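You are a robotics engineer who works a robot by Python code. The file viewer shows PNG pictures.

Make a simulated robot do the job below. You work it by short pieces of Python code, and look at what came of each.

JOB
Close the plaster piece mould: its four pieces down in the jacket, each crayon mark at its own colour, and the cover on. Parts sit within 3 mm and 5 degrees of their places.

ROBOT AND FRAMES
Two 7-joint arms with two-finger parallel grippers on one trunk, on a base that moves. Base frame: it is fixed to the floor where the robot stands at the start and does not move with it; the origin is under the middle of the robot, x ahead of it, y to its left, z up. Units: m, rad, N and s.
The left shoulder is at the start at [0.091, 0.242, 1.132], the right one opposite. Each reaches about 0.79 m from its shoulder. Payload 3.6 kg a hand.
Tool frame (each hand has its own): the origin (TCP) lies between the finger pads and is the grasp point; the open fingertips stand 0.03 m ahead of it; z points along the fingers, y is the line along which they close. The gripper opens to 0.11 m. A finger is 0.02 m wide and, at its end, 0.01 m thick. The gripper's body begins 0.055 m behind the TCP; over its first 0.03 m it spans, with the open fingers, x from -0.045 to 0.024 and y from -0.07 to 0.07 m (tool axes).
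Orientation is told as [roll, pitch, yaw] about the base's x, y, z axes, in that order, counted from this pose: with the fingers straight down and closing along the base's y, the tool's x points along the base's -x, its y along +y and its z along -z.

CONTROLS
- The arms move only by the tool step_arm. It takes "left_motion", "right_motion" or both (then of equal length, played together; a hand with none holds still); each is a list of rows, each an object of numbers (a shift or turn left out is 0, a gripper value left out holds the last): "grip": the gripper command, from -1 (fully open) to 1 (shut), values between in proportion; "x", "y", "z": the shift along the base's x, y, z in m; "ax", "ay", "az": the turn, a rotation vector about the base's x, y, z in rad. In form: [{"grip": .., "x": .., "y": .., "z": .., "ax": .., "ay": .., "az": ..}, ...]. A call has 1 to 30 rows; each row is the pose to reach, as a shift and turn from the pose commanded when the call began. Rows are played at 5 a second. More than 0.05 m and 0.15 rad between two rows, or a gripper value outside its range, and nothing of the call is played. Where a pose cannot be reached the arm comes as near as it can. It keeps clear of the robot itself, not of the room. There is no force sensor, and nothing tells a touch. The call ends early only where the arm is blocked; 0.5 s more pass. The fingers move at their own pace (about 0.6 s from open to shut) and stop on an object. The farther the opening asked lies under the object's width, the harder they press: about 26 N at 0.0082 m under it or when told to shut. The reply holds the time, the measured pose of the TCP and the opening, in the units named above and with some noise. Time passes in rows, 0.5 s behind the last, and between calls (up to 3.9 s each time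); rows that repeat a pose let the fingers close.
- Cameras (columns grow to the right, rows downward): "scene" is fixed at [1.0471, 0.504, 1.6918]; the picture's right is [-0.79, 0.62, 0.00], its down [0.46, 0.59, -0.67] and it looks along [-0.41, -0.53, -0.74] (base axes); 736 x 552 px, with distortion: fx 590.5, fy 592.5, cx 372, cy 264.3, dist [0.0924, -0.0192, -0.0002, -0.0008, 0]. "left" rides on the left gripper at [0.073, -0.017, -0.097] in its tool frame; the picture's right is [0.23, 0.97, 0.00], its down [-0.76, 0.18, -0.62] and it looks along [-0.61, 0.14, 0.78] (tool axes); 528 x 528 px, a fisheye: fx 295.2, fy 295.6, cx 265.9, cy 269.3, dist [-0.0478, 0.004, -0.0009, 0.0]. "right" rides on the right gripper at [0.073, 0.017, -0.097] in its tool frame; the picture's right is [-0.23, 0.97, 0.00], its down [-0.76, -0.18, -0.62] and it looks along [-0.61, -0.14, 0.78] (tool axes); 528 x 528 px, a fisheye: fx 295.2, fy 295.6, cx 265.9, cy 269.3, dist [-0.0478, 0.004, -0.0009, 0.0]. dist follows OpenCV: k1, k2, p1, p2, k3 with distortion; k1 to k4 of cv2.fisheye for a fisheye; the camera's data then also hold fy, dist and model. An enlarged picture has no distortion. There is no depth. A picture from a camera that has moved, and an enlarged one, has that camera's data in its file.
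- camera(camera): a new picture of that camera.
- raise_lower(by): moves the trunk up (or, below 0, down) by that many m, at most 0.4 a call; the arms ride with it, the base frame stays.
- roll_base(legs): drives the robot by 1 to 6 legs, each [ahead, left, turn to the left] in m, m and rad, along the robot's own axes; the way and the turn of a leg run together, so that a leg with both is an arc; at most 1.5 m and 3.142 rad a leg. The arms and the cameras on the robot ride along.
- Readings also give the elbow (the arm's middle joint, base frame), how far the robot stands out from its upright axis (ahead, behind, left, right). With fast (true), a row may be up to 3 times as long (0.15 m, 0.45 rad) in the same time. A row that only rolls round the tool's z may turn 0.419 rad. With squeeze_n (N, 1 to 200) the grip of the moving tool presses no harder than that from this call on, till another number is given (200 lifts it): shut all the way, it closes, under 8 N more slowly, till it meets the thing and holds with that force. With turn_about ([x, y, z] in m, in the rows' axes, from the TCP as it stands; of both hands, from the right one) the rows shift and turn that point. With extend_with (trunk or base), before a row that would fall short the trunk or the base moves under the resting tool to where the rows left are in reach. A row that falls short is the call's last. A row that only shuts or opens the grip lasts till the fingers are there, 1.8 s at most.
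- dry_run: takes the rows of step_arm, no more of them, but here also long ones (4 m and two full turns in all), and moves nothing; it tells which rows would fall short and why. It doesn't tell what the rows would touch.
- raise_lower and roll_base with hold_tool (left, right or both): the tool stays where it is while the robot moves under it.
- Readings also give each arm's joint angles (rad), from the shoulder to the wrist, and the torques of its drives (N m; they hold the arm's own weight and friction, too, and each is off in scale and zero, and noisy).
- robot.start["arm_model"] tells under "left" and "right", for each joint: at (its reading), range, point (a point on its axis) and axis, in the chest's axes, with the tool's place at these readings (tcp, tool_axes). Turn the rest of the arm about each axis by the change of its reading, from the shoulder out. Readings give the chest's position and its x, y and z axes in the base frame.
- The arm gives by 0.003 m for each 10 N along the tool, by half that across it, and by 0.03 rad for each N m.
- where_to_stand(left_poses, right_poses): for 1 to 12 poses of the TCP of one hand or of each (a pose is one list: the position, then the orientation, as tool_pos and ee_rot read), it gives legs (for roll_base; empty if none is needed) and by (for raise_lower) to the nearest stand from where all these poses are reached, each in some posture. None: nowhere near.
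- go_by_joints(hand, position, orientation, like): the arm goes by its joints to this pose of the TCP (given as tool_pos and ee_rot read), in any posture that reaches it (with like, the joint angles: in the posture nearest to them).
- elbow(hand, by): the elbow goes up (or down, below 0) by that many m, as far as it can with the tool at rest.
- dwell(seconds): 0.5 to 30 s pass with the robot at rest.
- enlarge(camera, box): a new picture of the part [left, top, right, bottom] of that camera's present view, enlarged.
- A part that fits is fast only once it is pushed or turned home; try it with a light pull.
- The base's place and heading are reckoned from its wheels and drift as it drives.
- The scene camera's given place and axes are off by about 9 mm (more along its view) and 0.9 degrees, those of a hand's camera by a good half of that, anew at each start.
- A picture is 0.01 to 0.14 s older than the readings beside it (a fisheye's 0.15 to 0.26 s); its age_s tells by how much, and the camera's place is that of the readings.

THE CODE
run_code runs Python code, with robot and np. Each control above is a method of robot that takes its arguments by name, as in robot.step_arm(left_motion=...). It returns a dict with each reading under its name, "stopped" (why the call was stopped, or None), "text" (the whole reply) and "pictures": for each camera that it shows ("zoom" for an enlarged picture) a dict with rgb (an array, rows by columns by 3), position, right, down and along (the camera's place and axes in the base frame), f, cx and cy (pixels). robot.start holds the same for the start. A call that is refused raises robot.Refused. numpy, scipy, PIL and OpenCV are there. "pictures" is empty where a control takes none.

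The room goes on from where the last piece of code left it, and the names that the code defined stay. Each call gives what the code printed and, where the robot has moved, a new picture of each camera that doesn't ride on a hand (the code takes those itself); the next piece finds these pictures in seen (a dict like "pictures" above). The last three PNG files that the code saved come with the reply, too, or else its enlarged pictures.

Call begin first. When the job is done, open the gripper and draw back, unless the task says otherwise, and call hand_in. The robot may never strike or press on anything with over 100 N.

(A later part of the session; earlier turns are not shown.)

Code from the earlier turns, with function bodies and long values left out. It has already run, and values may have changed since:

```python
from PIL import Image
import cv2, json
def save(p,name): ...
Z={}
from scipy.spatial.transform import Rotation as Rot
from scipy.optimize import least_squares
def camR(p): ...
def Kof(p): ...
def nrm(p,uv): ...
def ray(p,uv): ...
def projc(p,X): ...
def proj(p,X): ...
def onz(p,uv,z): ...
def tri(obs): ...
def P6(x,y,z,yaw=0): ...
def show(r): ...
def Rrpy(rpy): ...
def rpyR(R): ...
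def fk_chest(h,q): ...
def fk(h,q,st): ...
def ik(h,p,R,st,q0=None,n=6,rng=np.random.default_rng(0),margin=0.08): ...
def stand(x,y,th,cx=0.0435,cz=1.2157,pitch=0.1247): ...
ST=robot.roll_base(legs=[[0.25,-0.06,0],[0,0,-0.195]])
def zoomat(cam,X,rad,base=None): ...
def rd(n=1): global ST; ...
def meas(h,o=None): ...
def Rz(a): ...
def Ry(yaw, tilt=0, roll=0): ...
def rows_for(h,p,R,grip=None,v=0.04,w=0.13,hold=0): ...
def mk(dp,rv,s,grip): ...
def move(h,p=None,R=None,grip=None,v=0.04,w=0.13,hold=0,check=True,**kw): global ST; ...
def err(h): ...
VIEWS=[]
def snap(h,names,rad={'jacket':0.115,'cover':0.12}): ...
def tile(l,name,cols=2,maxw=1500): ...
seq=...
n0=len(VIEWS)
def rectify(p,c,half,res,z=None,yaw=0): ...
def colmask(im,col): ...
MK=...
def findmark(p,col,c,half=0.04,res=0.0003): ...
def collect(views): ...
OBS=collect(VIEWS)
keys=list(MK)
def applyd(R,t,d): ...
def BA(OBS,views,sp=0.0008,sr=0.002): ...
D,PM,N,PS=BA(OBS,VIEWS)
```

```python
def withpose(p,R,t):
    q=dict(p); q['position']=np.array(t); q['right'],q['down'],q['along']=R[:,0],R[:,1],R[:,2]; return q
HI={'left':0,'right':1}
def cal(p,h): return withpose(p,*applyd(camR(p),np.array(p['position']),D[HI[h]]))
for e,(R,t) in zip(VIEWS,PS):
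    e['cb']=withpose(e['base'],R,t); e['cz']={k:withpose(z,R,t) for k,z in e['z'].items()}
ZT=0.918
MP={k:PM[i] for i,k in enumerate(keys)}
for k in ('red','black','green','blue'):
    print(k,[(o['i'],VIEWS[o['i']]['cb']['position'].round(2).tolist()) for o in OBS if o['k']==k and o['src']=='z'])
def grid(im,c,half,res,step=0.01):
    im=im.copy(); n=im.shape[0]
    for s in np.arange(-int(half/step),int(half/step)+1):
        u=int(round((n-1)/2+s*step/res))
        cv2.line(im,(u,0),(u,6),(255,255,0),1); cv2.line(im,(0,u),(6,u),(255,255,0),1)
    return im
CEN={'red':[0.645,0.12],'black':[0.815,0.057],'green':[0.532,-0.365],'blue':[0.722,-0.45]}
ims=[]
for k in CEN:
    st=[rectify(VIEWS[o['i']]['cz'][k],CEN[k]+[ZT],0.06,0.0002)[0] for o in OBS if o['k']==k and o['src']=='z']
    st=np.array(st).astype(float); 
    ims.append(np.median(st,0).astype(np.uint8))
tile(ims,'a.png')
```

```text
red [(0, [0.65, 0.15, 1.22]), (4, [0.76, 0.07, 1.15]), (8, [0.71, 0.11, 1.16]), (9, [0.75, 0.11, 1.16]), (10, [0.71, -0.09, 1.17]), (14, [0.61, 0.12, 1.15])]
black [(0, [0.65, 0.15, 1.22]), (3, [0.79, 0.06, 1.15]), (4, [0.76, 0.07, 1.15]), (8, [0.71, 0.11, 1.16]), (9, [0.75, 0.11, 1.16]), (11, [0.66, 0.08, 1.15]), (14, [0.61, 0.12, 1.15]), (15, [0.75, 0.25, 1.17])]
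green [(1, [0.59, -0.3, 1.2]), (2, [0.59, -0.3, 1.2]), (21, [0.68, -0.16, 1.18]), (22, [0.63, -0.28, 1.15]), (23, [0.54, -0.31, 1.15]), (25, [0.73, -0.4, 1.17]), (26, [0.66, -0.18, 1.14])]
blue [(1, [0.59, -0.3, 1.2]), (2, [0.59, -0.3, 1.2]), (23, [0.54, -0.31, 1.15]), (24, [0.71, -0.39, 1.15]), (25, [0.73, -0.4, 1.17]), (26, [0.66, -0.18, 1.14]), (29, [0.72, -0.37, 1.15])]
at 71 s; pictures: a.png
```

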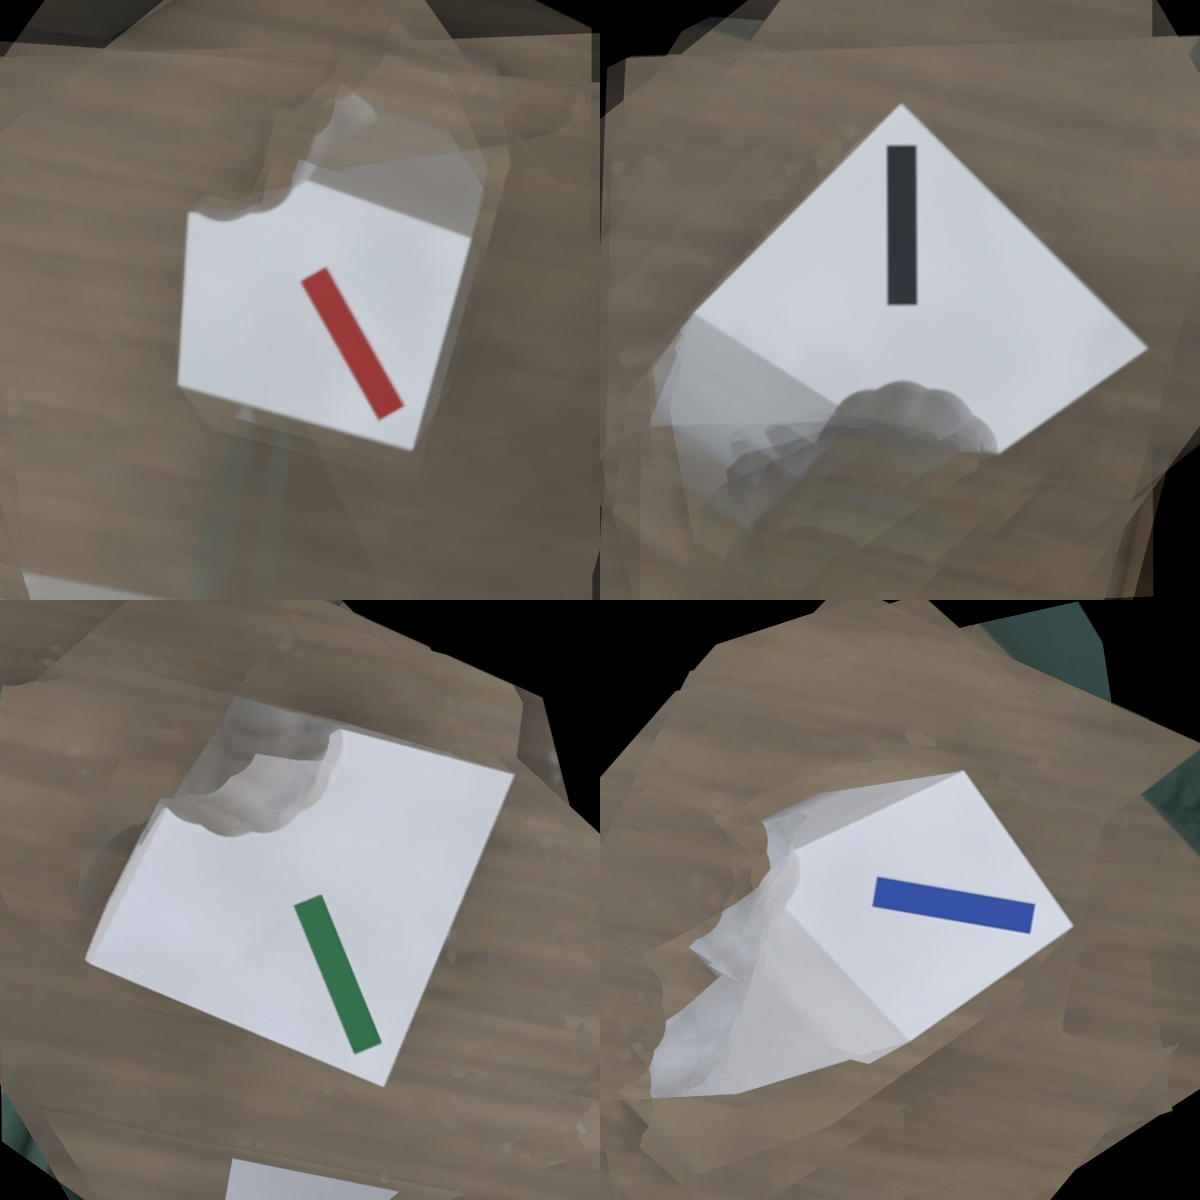

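```python
def px2w(c,uv,n=600,res=0.0002):
    uv=np.array(uv,float); return np.c_[c[0]-(uv[:,1]-(n-1)/2)*res,c[1]-(uv[:,0]-(n-1)/2)*res]
TOPpx={'red':[(413,451),(178,385),(189,212),(306,180),(471,238)],
'black':[(301,103),(548,348),(399,453),(237,406),(95,313)],
'green':[(385,487),(87,362),(168,207),(342,130),(515,174)],
'blue':[(474,326),(308,441),(186,308),(195,248),(364,171)]}
TOP={k:px2w(CEN[k],v) for k,v in TOPpx.items()}
JC=PM[:4].mean(0)
ang=lambda v:np.arctan2(v[1],v[0])
wrap=lambda a:(a+np.pi)%(2*np.pi)-np.pi
CD={'blue':np.pi/4,'black':3*np.pi/4,'red':-3*np.pi/4,'green':-np.pi/4}
JY=np.mean([wrap(ang(MP['J'+k]-JC)-CD[k]) for k in CD]); print(JC,JY,np.degrees(JY))
PY={}
for k,P in TOP.items():
    e1=P[1]-P[0]; e2=P[4]-P[0]; u1=e1/np.linalg.norm(e1); u2=e2/np.linalg.norm(e2)
    dg=ang(-(u1+u2)); PY[k]=wrap(dg-CD[k])
    loc=(P-P[0])@Rz(PY[k])[:2,:2]
    print(k,'angle',np.degrees(np.arccos(u1@u2)).round(1),'corner dir',np.degrees(dg).round(1),'len',np.linalg.norm(e1).round(4),np.linalg.norm(e2).round(4),'mark dist',np.linalg.norm(MP[k][:2]-P[0]).round(4))
    print((loc+0.0535*np.sqrt(2)*np.array([np.cos(CD[k]),np.sin(CD[k])]))*1000)
ims=[]
st=[rectify(e['cz']['jacket'],JC,0.1,0.0002,yaw=JY)[0] for i,e in enumerate(VIEWS) if i in (5,6,7,10,18,19,20,27)]
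Image.fromarray(np.median(np.array(st),0).astype(np.uint8)).save('a.png')
```

```text
[ 0.6738 -0.1588  0.9215] -0.19679183435118952 -11.275341550960775
red angle 89.5 corner dir -150.5 len 0.0488 0.0442 mark dist 0.0248
[[-53.5    -53.5   ]
 [-53.3061  -4.6819]
 [-19.3716   2.4208]
 [ -6.9656 -18.4265]
 [ -9.3492 -53.3247]]
black angle 89.7 corner dir 0.4 len 0.0696 0.0588 mark dist 0.0244
[[-53.5     53.5   ]
 [ 16.0796  53.3069]
 [  9.6115  17.4293]
 [-20.0561   1.3684]
 [-53.3367  -5.3338]]
green angle 89.8 corner dir -157.7 len 0.0646 0.0678 mark dist 0.0248
[[ 53.5    -53.5   ]
 [-11.1309 -53.3864]
 [ -8.1218 -18.5384]
 [ 18.061    9.0779]
 [ 53.3809  14.2846]]
blue angle 89.4 corner dir -100.0 len 0.0404 0.038 mark dist 0.0246
[[53.5    53.5   ]
 [53.2711 13.112 ]
 [17.4833  8.4055]
 [ 8.6914 16.7686]
 [15.4875 53.2846]]
at 71 s; pictures: a.png
```

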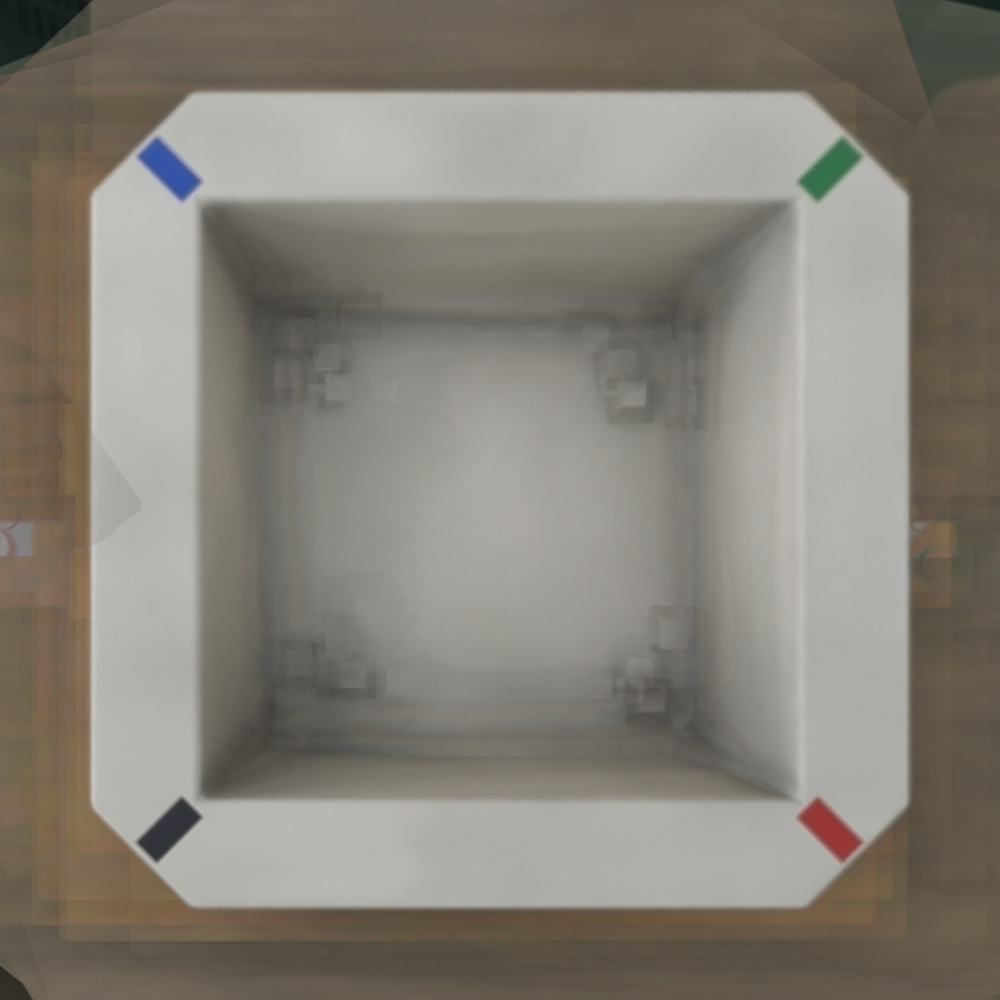

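```python
# scene camera calibration
so=[]
for k in ('red','black','green','blue'):
    f=findmark(Z[k],k,MP[k]+[-0.005,0,0]); d=(f['c']-Z[k]['position'])@camR(Z[k]); so.append((MP[k],d/np.linalg.norm(d)))
JZ=robot.enlarge(camera='scene',box=[230,180,410,340])['pictures']['zoom']
for k in ('red','black','green','blue'):
    f=findmark(JZ,k,MP['J'+k]+[-0.005,0,0]); 
    if f: d=(f['c']-JZ['position'])@camR(JZ); so.append((MP['J'+k],d/np.linalg.norm(d)))
print(len(so),JZ['position'],Z['red']['position'])
def fs(x):
    R,t=applyd(camR(JZ),JZ['position'],x); r=[]
    for X,d in so:
        v=R.T@(X-t); r.append((v/np.linalg.norm(v)-d)/0.0003)
    return np.r_[np.ravel(r),x/np.array([0.015]*3+[0.02]*3)]
s=least_squares(fs,np.zeros(6),x_scale=0.001); DS=s.x; print(DS,np.sqrt(np.mean(s.fun**2)))
SR,St=applyd(camR(JZ),JZ['position'],DS)
def cs(p): return withpose(p,SR,St)
ZC={k:cs(v) for k,v in Z.items()}
def lookat(p,X,half,n=500,up=(0,0,1)):
    # virtual pinhole aimed at X
    d=np.array(X)-p['position']; dist=np.linalg.norm(d); d/=dist
    r=np.cross(d,up); r/=np.linalg.norm(r); dn=np.cross(d,r); f=n/2/(half/dist)
    q=dict(position=p['position'],right=r,down=dn,along=d,f=f,cx=(n-1)/2,cy=(n-1)/2)
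    U,Vv=np.meshgrid(np.arange(n),np.arange(n)); rays=np.stack([(U-q['cx'])/f,(Vv-q['cy'])/f,np.ones_like(U)],-1).reshape(-1,3)@np.array([r,dn,d])
    uv=projc(p,rays@camR(p)).astype(np.float32)
    q['rgb']=cv2.remap(p['rgb'],uv[:,0].reshape(n,n),uv[:,1].reshape(n,n),cv2.INTER_CUBIC); return q
LV={}
for k,idx in {'blue':[1,26,23,24,25],'green':[21,22,25,26,1]}.items():
    X=CEN[k]+[0.88]
    LV[k]=[lookat(ZC[k],X,0.06)]+[lookat(VIEWS[i]['cz'][k],X,0.06) for i in idx]
    tile([v['rgb'] for v in LV[k]],k+'.png',3)
```

```text
6 [1.0471 0.504  1.6918] [1.0471 0.504  1.6918]
[-0.0043 -0.0016  0.0017 -0.0001 -0.0017  0.0015] 0.16789019338742514
at 71 s; pictures: blue.png, green.png
```

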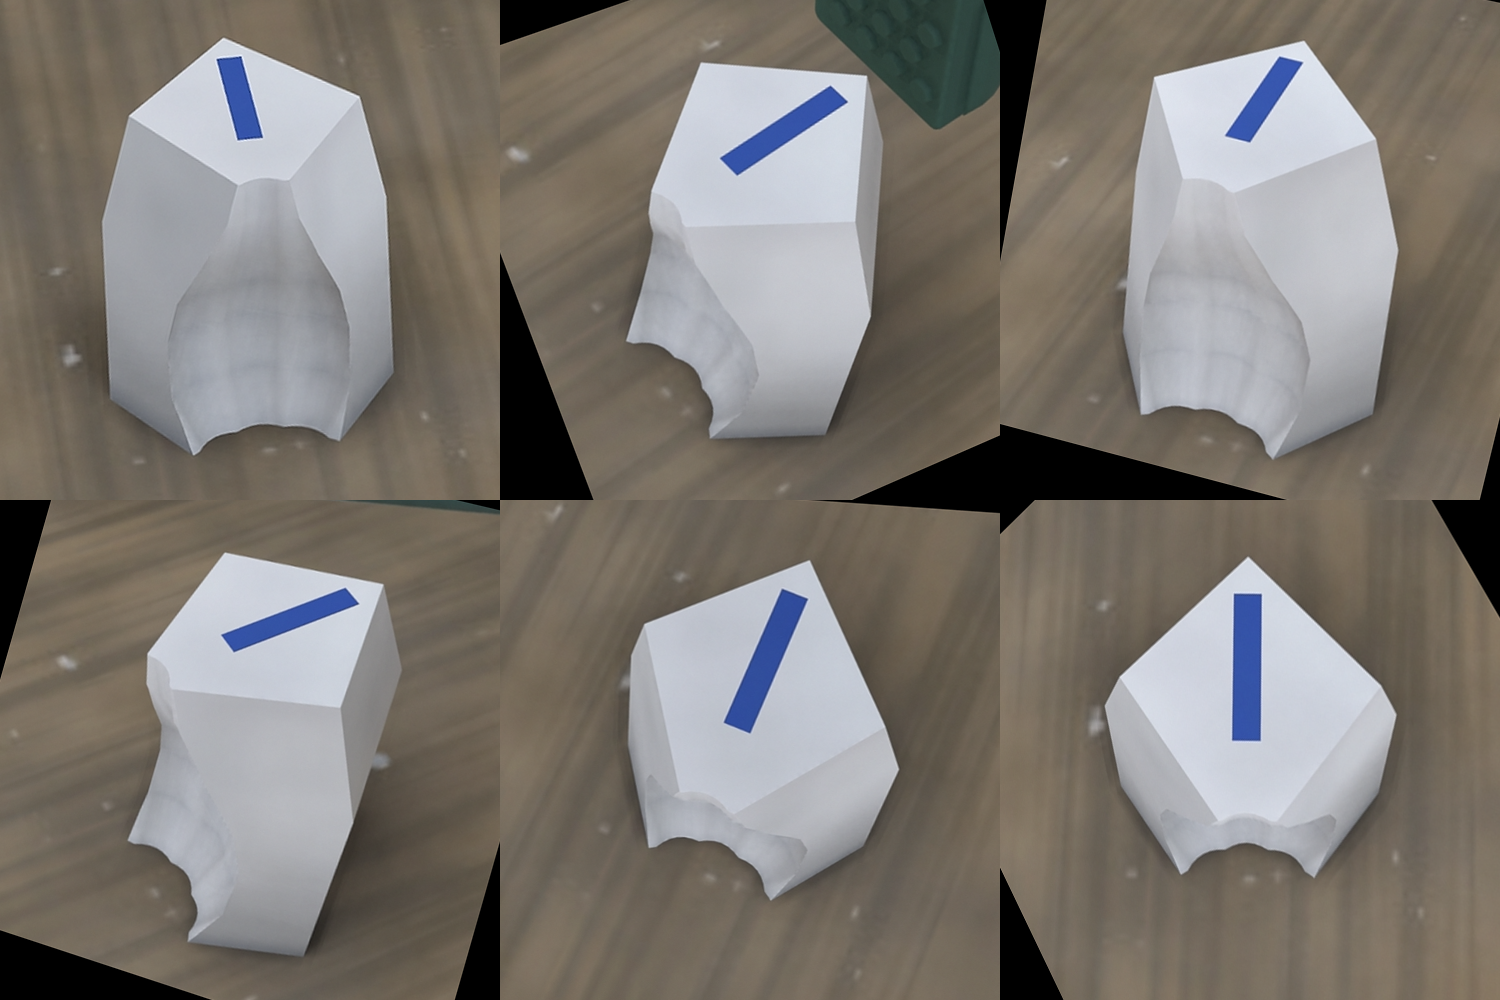

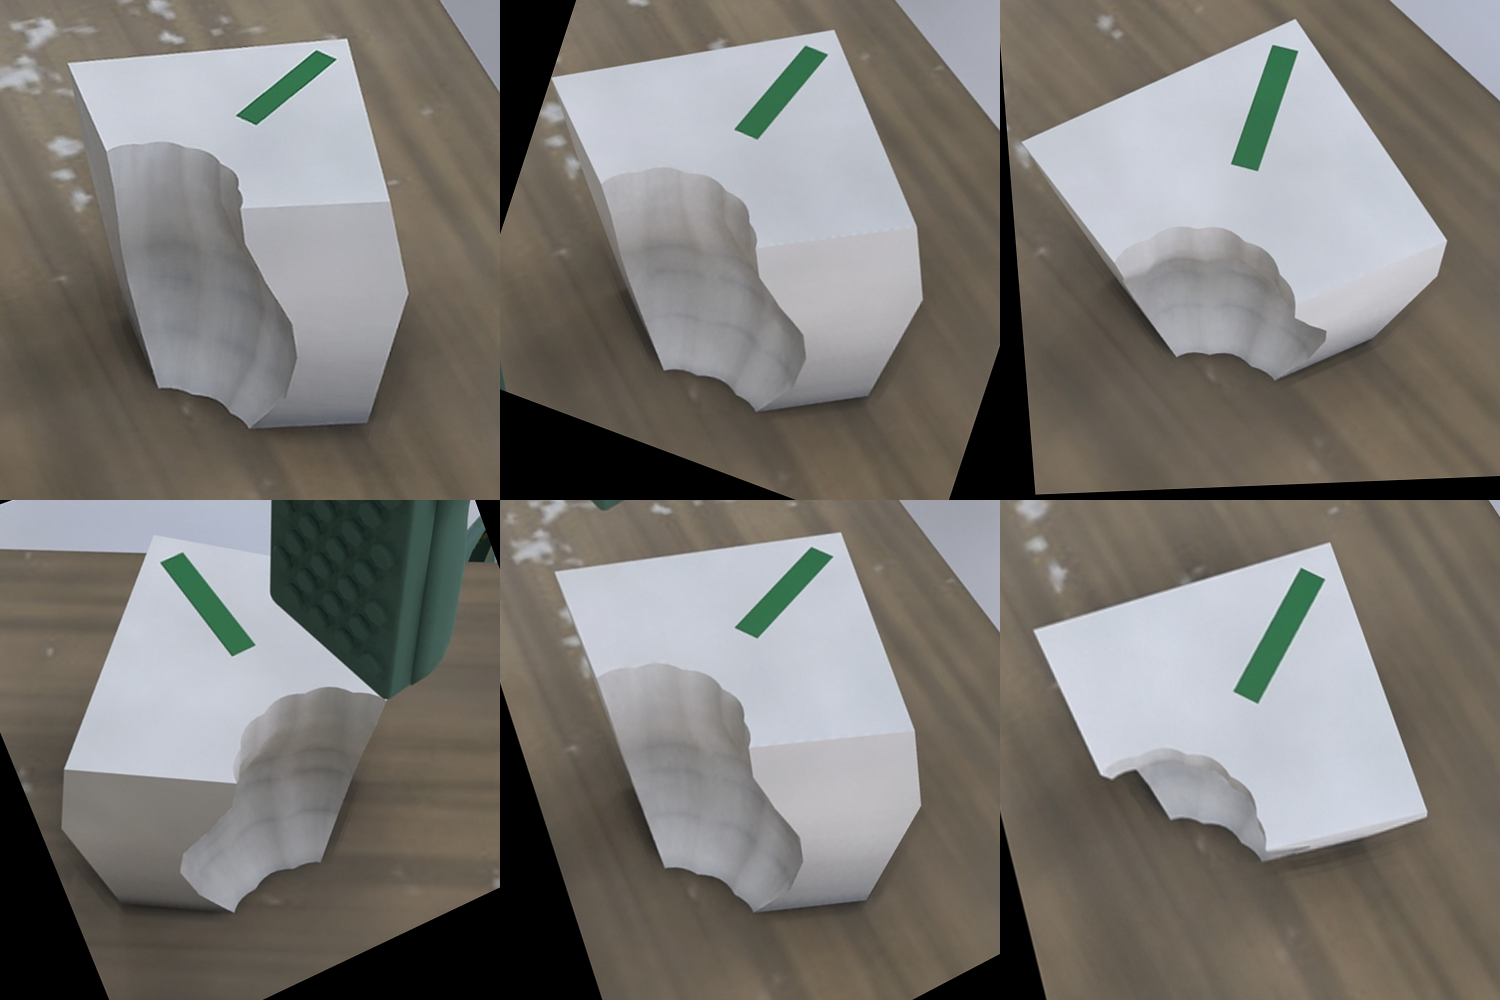

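```python
S2=0.0543
def cornerloc(k): return S2*np.sqrt(2)*np.array([np.cos(CD[k]),np.sin(CD[k])])
PO={k:TOP[k][0]-Rz(PY[k])[:2,:2]@cornerloc(k) for k in TOP}   # mould axis position of each piece on the table
def toloc(k,X): return np.r_[(X[:2]-PO[k])@Rz(PY[k])[:2,:2],X[2]]
def T3(k,name,d):
    X,e=tri([(LV[k][i],uv) for i,uv in d.items()]); print(k,name,(toloc(k,X)*1000).round(1),e); return X
T3('blue','Lmid',{0:(103,222),2:(136,181),4:(131,157),5:(105,206)})
T3('blue','Lbo',{0:(110,399),2:(124,331),4:(128,244),5:(121,286)})
T3('blue','Lbi',{0:(193,455),1:(126,341),2:(141,414),3:(128,339),4:(149,348),5:(181,375)})
T3('blue','Rbi',{0:(340,441),1:(210,438),2:(272,459),3:(188,441),4:(271,399),5:(314,377)})
T3('blue','Rbo',{0:(394,373),1:(326,435),2:(374,413),3:(304,456),4:(364,345),5:(379,293)})
T3('blue','Rmid',{0:(386,197),1:(371,317),2:(398,250),3:(353,320),4:(399,269),5:(396,215)})
T3('blue','Cmid',{1:(383,143),3:(401,168)})
T3('blue','Ctop',{0:(224,38),1:(367,76),2:(305,41),3:(384,84),4:(310,60),5:(248,57)})
T3('green','Rmid',{0:(408,294),1:(423,300),2:(438,276),4:(421,305)})
T3('green','Rbo',{0:(368,423),1:(368,396),2:(373,338),4:(367,400)})
T3('green','Rbi',{0:(249,428),1:(256,411),2:(274,380),3:(321,362),4:(254,412)})
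T3('green','Lbi',{0:(158,387),1:(164,369),2:(177,357),3:(234,412),4:(165,367)})
for k in TOP: print(k,(np.array([toloc(k,np.r_[p,0]) for p in TOP[k]])*1000)[:,:2].round(1).tolist())
for k,idx in {'red':[4,8,9,10,14],'black':[0,8,11,14,15]}.items():
    X=CEN[k]+[0.88]
    LV[k]=[lookat(ZC[k],X,0.065)]+[lookat(VIEWS[i]['cz'][k],X,0.065) for i in idx]
    tile([v['rgb'] for v in LV[k]],k+'.png',3)
```

```text
blue Lmid [ 12.1  59.5 884.4] [0.001, 0.0012, 0.0004, 0.0002]
blue Lbo [  3.3  51.5 840. ] [0.0002, 0.0003, 0.0003, 0.0002]
blue Lbi [ -1.7  22.6 840.2] [0.0001, 0.0001, 0.0001, 0.0003, 0.0001, 0.0002]
blue Rbi [ 23.3  -2.7 839.9] [0.0003, 0.0001, 0.0002, 0.0001, 0.0003, 0.0001]
blue Rbo [ 52.1   1.2 839.9] [0.0002, 0.0001, 0.0002, 0.0001, 0.0003, 0.0003]
blue Rmid [ 59.8   9.8 886. ] [0.0002, 0.0002, 0.0001, 0.0005, 0.0001, 0.0002]
blue Cmid [ 59.8  57.9 887.9] [0.0001, 0.0001]
blue Ctop [ 54.3  54.1 917.7] [0.0002, 0.0002, 0.0002, 0.0001, 0.0001, 0.0001]
green Rmid [ -5.6 -59.8 886.5] [0.0001, 0.0001, 0.0001, 0.0001]
green Rbo [  2.2 -51.9 840.4] [0.0002, 0.0003, 0.0001, 0.0003]
green Rbi [  4.4 -23.1 840.6] [0.0002, 0.0002, 0.0003, 0.0003, 0.0003]
green Lbi [ 22.6  -3.5 840.7] [0.0, 0.0003, 0.0002, 0.0002, 0.0002]
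red [[-54.3, -54.3], [-54.1, -5.5], [-20.2, 1.6], [-7.8, -19.2], [-10.1, -54.1]]
black [[-54.3, 54.3], [15.3, 54.1], [8.8, 18.2], [-20.9, 2.2], [-54.1, -4.5]]
green [[54.3, -54.3], [-10.3, -54.2], [-7.3, -19.3], [18.9, 8.3], [54.2, 13.5]]
blue [[54.3, 54.3], [54.1, 13.9], [18.3, 9.2], [9.5, 17.6], [16.3, 54.1]]
at 71 s; pictures: red.png, black.png
```

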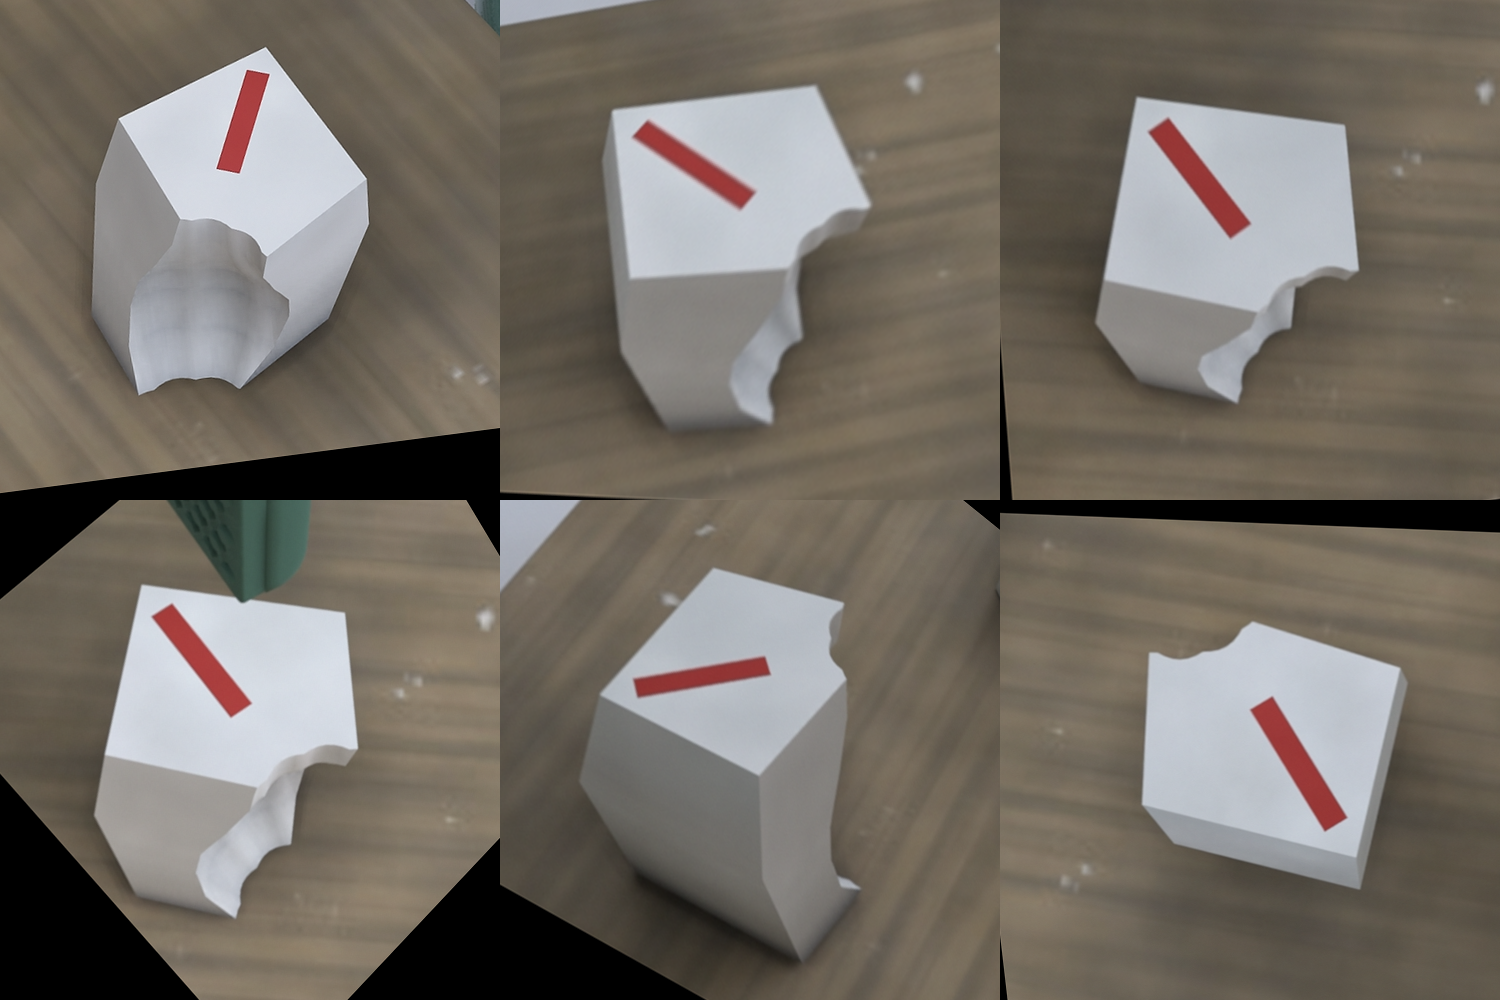

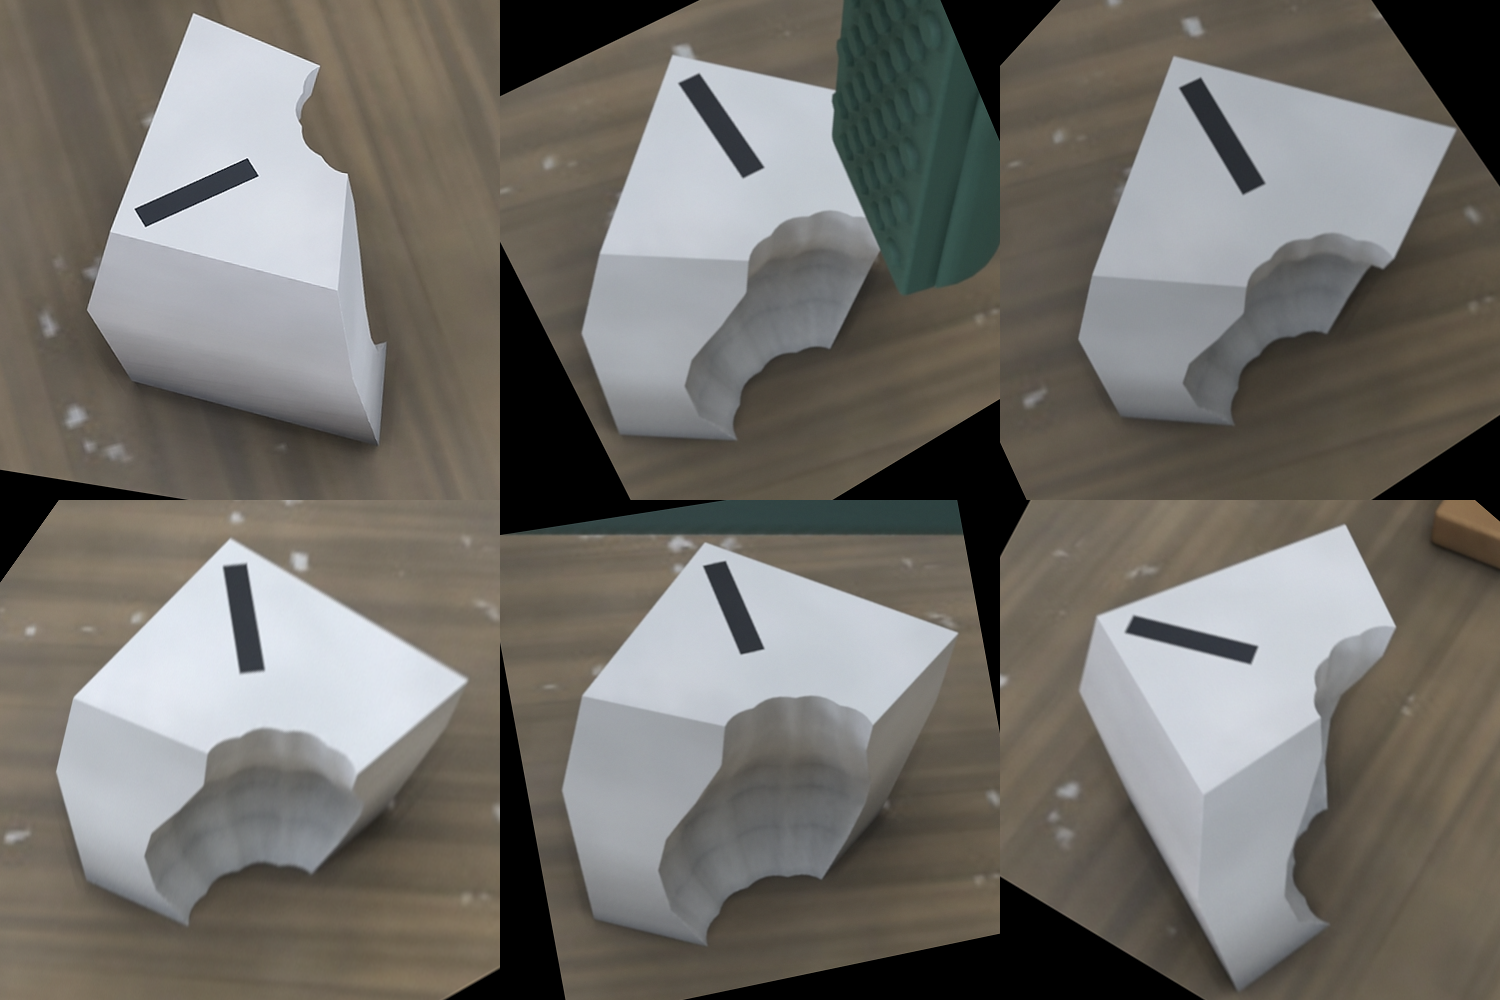

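```python
T3('red','Lmid',{0:(96,183),1:(121,351),2:(96,323),3:(94,316),4:(263,381)})
T3('red','Lbo',{0:(92,317),1:(168,431),2:(139,381),3:(136,394),4:(302,462)})
T3('red','Lbi',{0:(139,395),1:(272,425),2:(238,403),3:(235,418),4:(360,388)})
T3('red','Rbi',{0:(240,389),1:(302,338),2:(291,328),3:(291,343)})
print(toloc('red',onz(LV['red'][0],[(330,319)],0.84)[0])*1000)
T3('black','Lmid',{0:(353,380),1:(82,333),2:(78,339),3:(56,271),4:(62,290),5:(199,398)})
T3('black','Lbo',{0:(378,445),1:(120,434),2:(121,415),3:(86,379),4:(95,417),5:(239,491)})
T3('black','Lbi',{0:(387,342),1:(237,440),2:(234,425),3:(189,426),4:(208,445),5:(330,425)})
T3('black','Rbi',{1:(331,349),2:(326,334),3:(312,375),4:(322,379),5:(327,308)})
T3('black','Cmid',{0:(87,310),5:(79,191)})
print(toloc('black',onz(LV['black'][0],[(133,381)],0.84)[0])*1000)
T3('black','neckL',{1:(247,291),3:(204,283),4:(221,265)})
T3('black','bellyL',{1:(185,386),2:(183,383),3:(145,357),4:(159,370)})
T3('black','shoulderL',{1:(192,360),2:(193,360),3:(151,333),4:(166,340)})
X=[JC[0],JC[1],0.89]
LV['J']=[lookat(cs(JZ),X,0.1)]+[lookat(VIEWS[i]['cz']['jacket'],X,0.1,up=(1,0,0)) for i in (5,7,10,13,28)]
tile([v['rgb'] for v in LV['J']],'a.png',3)
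X=[0.787,0.277,0.88]
idx=[i for i,e in enumerate(VIEWS) if 'cover' in e['z']]; print(idx)
LV['C']=[lookat(ZC['cover'],X,0.11)]+[lookat(VIEWS[i]['cz']['cover'],X,0.11,up=(1,0,0)) for i in idx]
tile([v['rgb'] for v in LV['C']],'b.png',3)
```

```text
red Lmid [ -5.5 -59.6 885.9] [0.0003, 0.0002, 0.0001, 0.0001, 0.0004]
red Lbo [  2.1 -51.6 839.9] [0.0006, 0.0004, 0.0003, 0.0005, 0.0005]
red Lbi [  4.2 -22.9 840. ] [0.0001, 0.0004, 0.0003, 0.0001, 0.0003]
red Rbi [-19.7 -10.5 840.2] [0.0001, 0.0002, 0.0003, 0.0002]
[-52.087  -17.0299 840.    ]
black Lmid [-59.9 -11.1 886.2] [0.0003, 0.0001, 0.0001, 0.0001, 0.0002, 0.0004]
black Lbo [-51.9 -16.7 840.5] [0.0001, 0.0002, 0.0001, 0.0002, 0.0002, 0.0003]
black Lbi [-20.7 -10.2 839.9] [0.0004, 0.0001, 0.0001, 0.0004, 0.0004, 0.0005]
black Rbi [ -2.8  23.4 839. ] [0.0003, 0.0003, 0.0006, 0.0004, 0.0004]
black Cmid [-60.   59.5 886.3] [0.0, 0.0]
[-51.7333  51.1198 840.    ]
black neckL [-21.    0.8 905.6] [0.0002, 0.0001, 0.0003]
black bellyL [-34.7  -9.1 864.9] [0.0001, 0.0001, 0.0003, 0.0002]
black shoulderL [-33.1  -6.3 876.3] [0.0002, 0.001, 0.0004, 0.0004]
[0, 4, 15, 16, 17]
at 71 s; pictures: a.png, b.png
```

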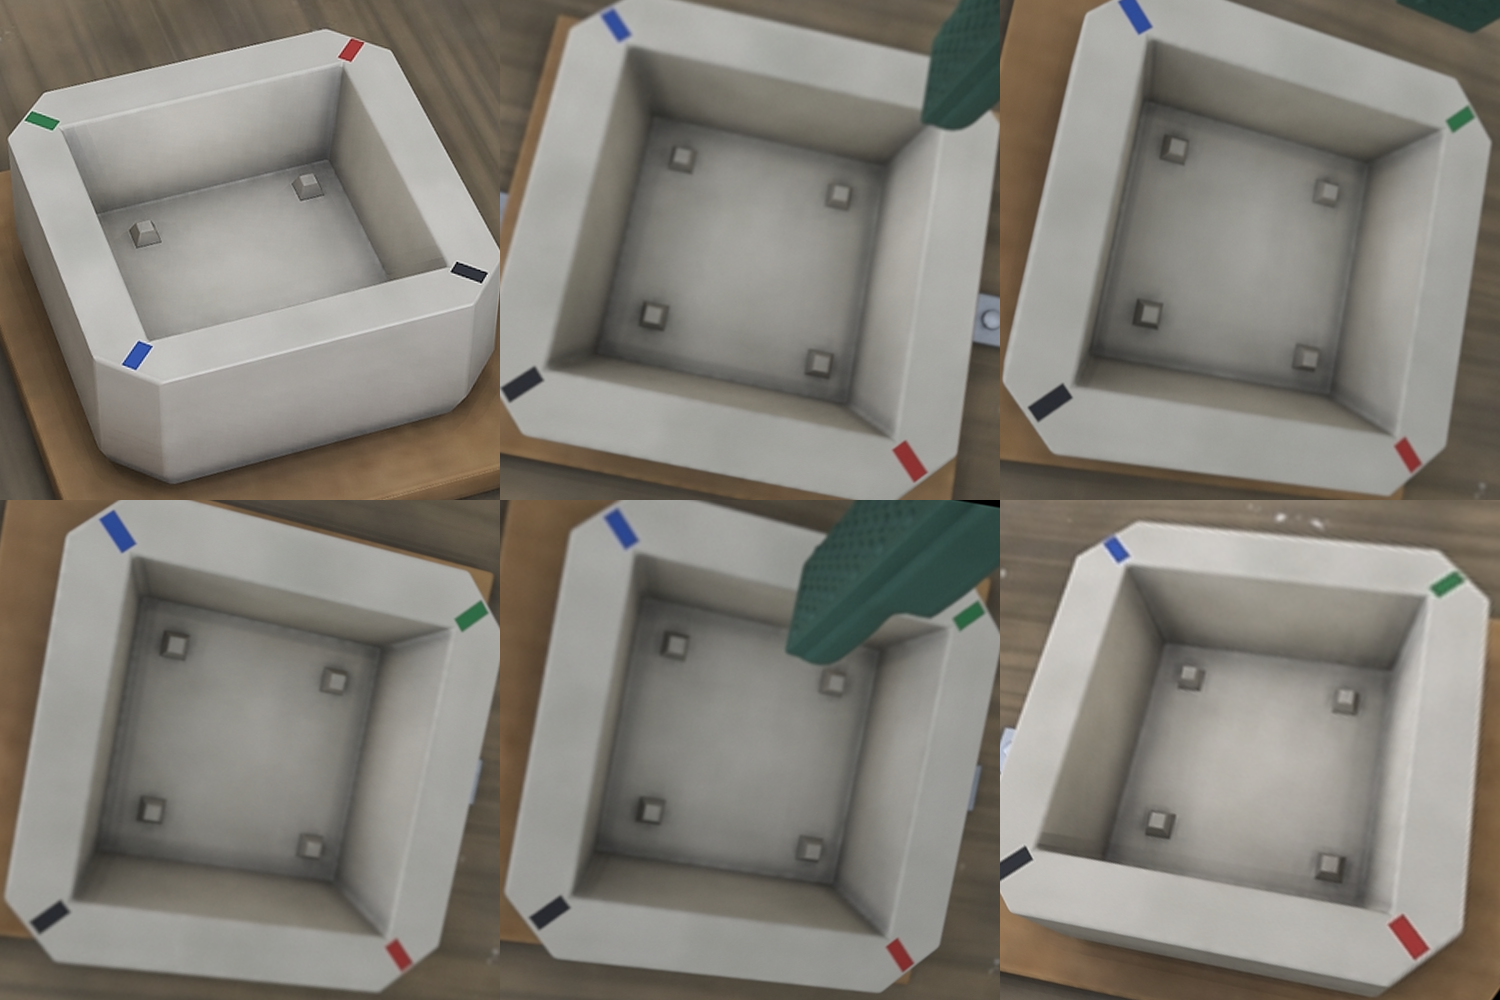

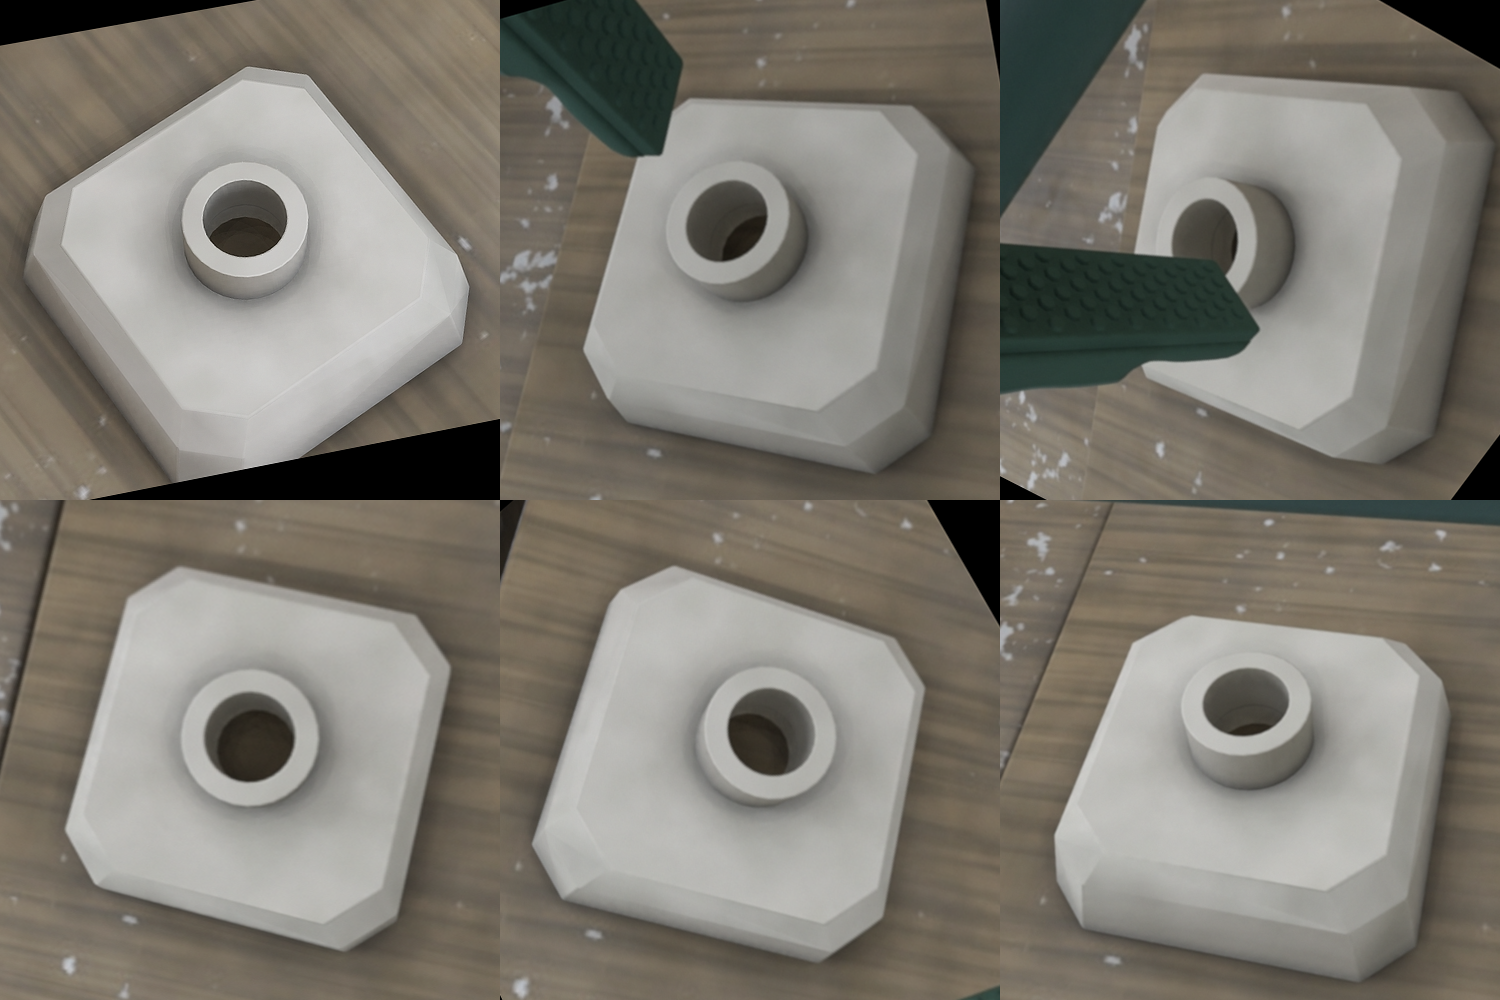

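```python
def jl(X): return np.r_[(X[:2]-JC[:2])@Rz(JY)[:2,:2],X[2]]*1000
for name,d in {'floor red':{0:(329,160),1:(348,402),2:(332,394),3:(334,381),4:(334,384)},'floor blue':{1:(153,115),2:(145,100),3:(143,95),5:(166,142)},
 'peg red':{0:(307,179),1:(320,363),2:(307,358),3:(313,347),4:(312,349),5:(330,365)},'peg green':{0:(145,226),1:(341,193),2:(327,191),3:(337,181),5:(347,199)},'peg blue':{1:(183,157),2:(177,148),3:(175,145),4:(177,145),5:(189,175)}}.items():
    X,e=tri([(LV['J'][i],uv) for i,uv in d.items()]); print(name,jl(X).round(1),e)
for name,d in {'collar top':{0:(245,218),1:(228,225),3:(250,237),4:(270,233),5:(246,202)},
 'top a':{1:(318,410),2:(298,429),3:(324,423),4:(324,423),5:(326,391)},'top b':{1:(376,369),2:(353,396),3:(384,388),4:(381,388),5:(385,356)},
 'top c':{1:(417,154),2:(400,159),3:(430,174),4:(411,191),5:(418,175)},'top d':{1:(381,111),2:(367,104),3:(398,118),4:(381,139),5:(383,138)},
 'mid a':{1:(346,446),2:(335,458),5:(345,434)},'bot a':{1:(375,473),2:(384,464),5:(359,482)},'bot b':{1:(431,436),2:(435,435),5:(416,446)}}.items():
    X,e=tri([(LV['C'][i],uv) for i,uv in d.items()]); print(name,X,e)
TILT=np.radians(14)
def grasp_local(k,side,w=0.060,depth=0.020,lat=0.0):
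    # pose of TCP in the mould frame of piece k (z=0 at piece's foot). side=-1: hand yaw = corner dir-90deg
    u=np.array([np.cos(CD[k]),np.sin(CD[k]),0]); ez=np.array([0,0,1.]); t=np.cross(ez,u)
    n=u*np.cos(TILT)+ez*np.sin(TILT); a=u*np.sin(TILT)-ez*np.cos(TILT)
    O=u*(S2*np.sqrt(2)+np.tan(TILT)*depth)+ez*(0.078-depth)
    p=O-w/2*n-0.03*a+t*lat
    y=n*(-side); x=np.cross(y,a)
    return p,np.c_[x,y,a]
def comp(A,B): return A[0]+A[1]@B[0],A[1]@B[1]
def inv(A): return -A[1].T@A[0],A[1].T
ZTAB=0.840
PPOSE={k:(np.r_[PO[k],ZTAB],Rz(PY[k])) for k in PO}
JPOSE=(np.r_[JC[:2],0.8755],Rz(JY))
PLAN={'blue':('right',-1),'black':('left',-1),'red':('left',1),'green':('right',-1)}
for k,(h,side) in PLAN.items():
    for nm,B in (('pick',PPOSE[k]),('place',JPOSE)):
        p,R=comp(B,grasp_local(k,side)); q0=np.array(ST[h+'_joint angles']); yaw=rpyR(R)[2]
        if yaw>1.5: yaw-=2*np.pi
        q0[6]=(-2.4-yaw) if h=='right' else (1.9+yaw); q0[:6]=[1.7,0.6,-1.6,1.8,-2.1,1.9] if h=='right' else [1.7,0.6,-1.6,1.8,2.2,-1.8]
        e,q=ik(h,p,R,ST,q0=q0,n=1); e2,q2=ik(h,p+[0,0,0.11],R,ST,q0=q,n=1)
        print(k,nm,p,np.degrees(rpyR(R)).round(1),round(e,4),q.round(2),round(e2,4),q2.round(2))
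```

```text
floor red [-51.8 -52.8 875.4] [0.0012, 0.0008, 0.001, 0.0003, 0.0002]
floor blue [ 52.   51.3 875.9] [0.0007, 0.0003, 0.0001, 0.0004]
peg red [-37.9 -38.  880.3] [0.001, 0.0004, 0.0009, 0.0006, 0.0008, 0.0006]
peg green [ 33.8 -34.  880. ] [0.0008, 0.0004, 0.0011, 0.0003, 0.0008]
peg blue [ 35.3  35.2 879.2] [0.0001, 0.0003, 0.0004, 0.0004, 0.0002]
collar top [0.7874 0.275  0.9116] [0.0002, 0.0013, 0.0009, 0.0007, 0.0012]
top a [0.7132 0.2463 0.887 ] [0.0005, 0.0005, 0.0009, 0.0005, 0.0003]
top b [0.7276 0.2216 0.8872] [0.0004, 0.0003, 0.0009, 0.0008, 0.0012]
top c [0.8175 0.2004 0.886 ] [0.0004, 0.0005, 0.0013, 0.0012, 0.0008]
top d [0.8415 0.214  0.8858] [0.0007, 0.0011, 0.0026, 0.0013, 0.0004]
mid a [0.7008 0.2393 0.8724] [0.0004, 0.0009, 0.0012]
bot a [0.6938 0.2347 0.8396] [0.0002, 0.0009, 0.0008]
bot b [0.7084 0.21   0.8403] [0.0005, 0.0005, 0.0008]
blue pick [ 0.7221 -0.454   0.9199] [ 14.   0. 170.] 0.0 [ 1.67  0.7  -1.88  1.48 -2.26  1.7   0.28] 0.0 [ 1.9   0.74 -1.87  1.54 -2.22  1.93  0.14]
blue place [ 0.7115 -0.1336  0.9554] [ 14.    0.  -56.3] 0.0 [ 1.53  0.28 -1.61  1.72 -2.36  1.58 -1.35] 0.0 [ 1.74  0.28 -1.5   1.74 -2.21  1.75 -1.43]
black pick [0.8229 0.0565 0.9199] [ 14.    0.  -89.6] 0.0 [ 1.5   0.74 -1.65  1.69  1.62 -1.55  0.11] 0.0 [ 1.71  0.77 -1.59  1.76  1.91 -1.78  0.18]
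black place [ 0.6485 -0.1211  0.9554] [14.   0.  33.7] 0.0 [ 1.7   0.14 -1.8   1.62  2.31 -1.85  2.83] 0.0 [ 1.95  0.16 -1.75  1.64  2.61 -1.98  2.87]
red pick [0.642  0.1128 0.9199] [-14.    0.  -60.5] 0.0 [ 1.45  1.1  -1.67  2.15  2.02 -1.58  0.63] 0.0 [ 1.74  1.14 -1.62  2.22  2.4  -1.82  0.78]
red place [ 0.636  -0.1841  0.9554] [-14.    0.  -56.3] 0.0 [ 1.55  0.17 -1.63  1.62  2.1  -1.61  1.13] 0.0 [ 1.78  0.17 -1.55  1.65  2.38 -1.74  1.21]
green pick [ 0.5235 -0.3702  0.9199] [ 14.    0.  112.3] 0.0 [ 1.6   0.98 -1.86  2.23 -2.26  1.82  1.68] 0.0 [ 1.86  1.03 -1.75  2.3  -2.07  2.06  1.56]
green place [ 0.699  -0.1966  0.9554] [  14.     0.  -146.3] 0.0 [ 1.69  0.26 -1.8   1.72 -2.37  1.82  0.14] 0.0 [ 1.9   0.28 -1.69  1.74 -2.24  1.99  0.01]
at 71 s; pictures: none, as the robot has not moved
```

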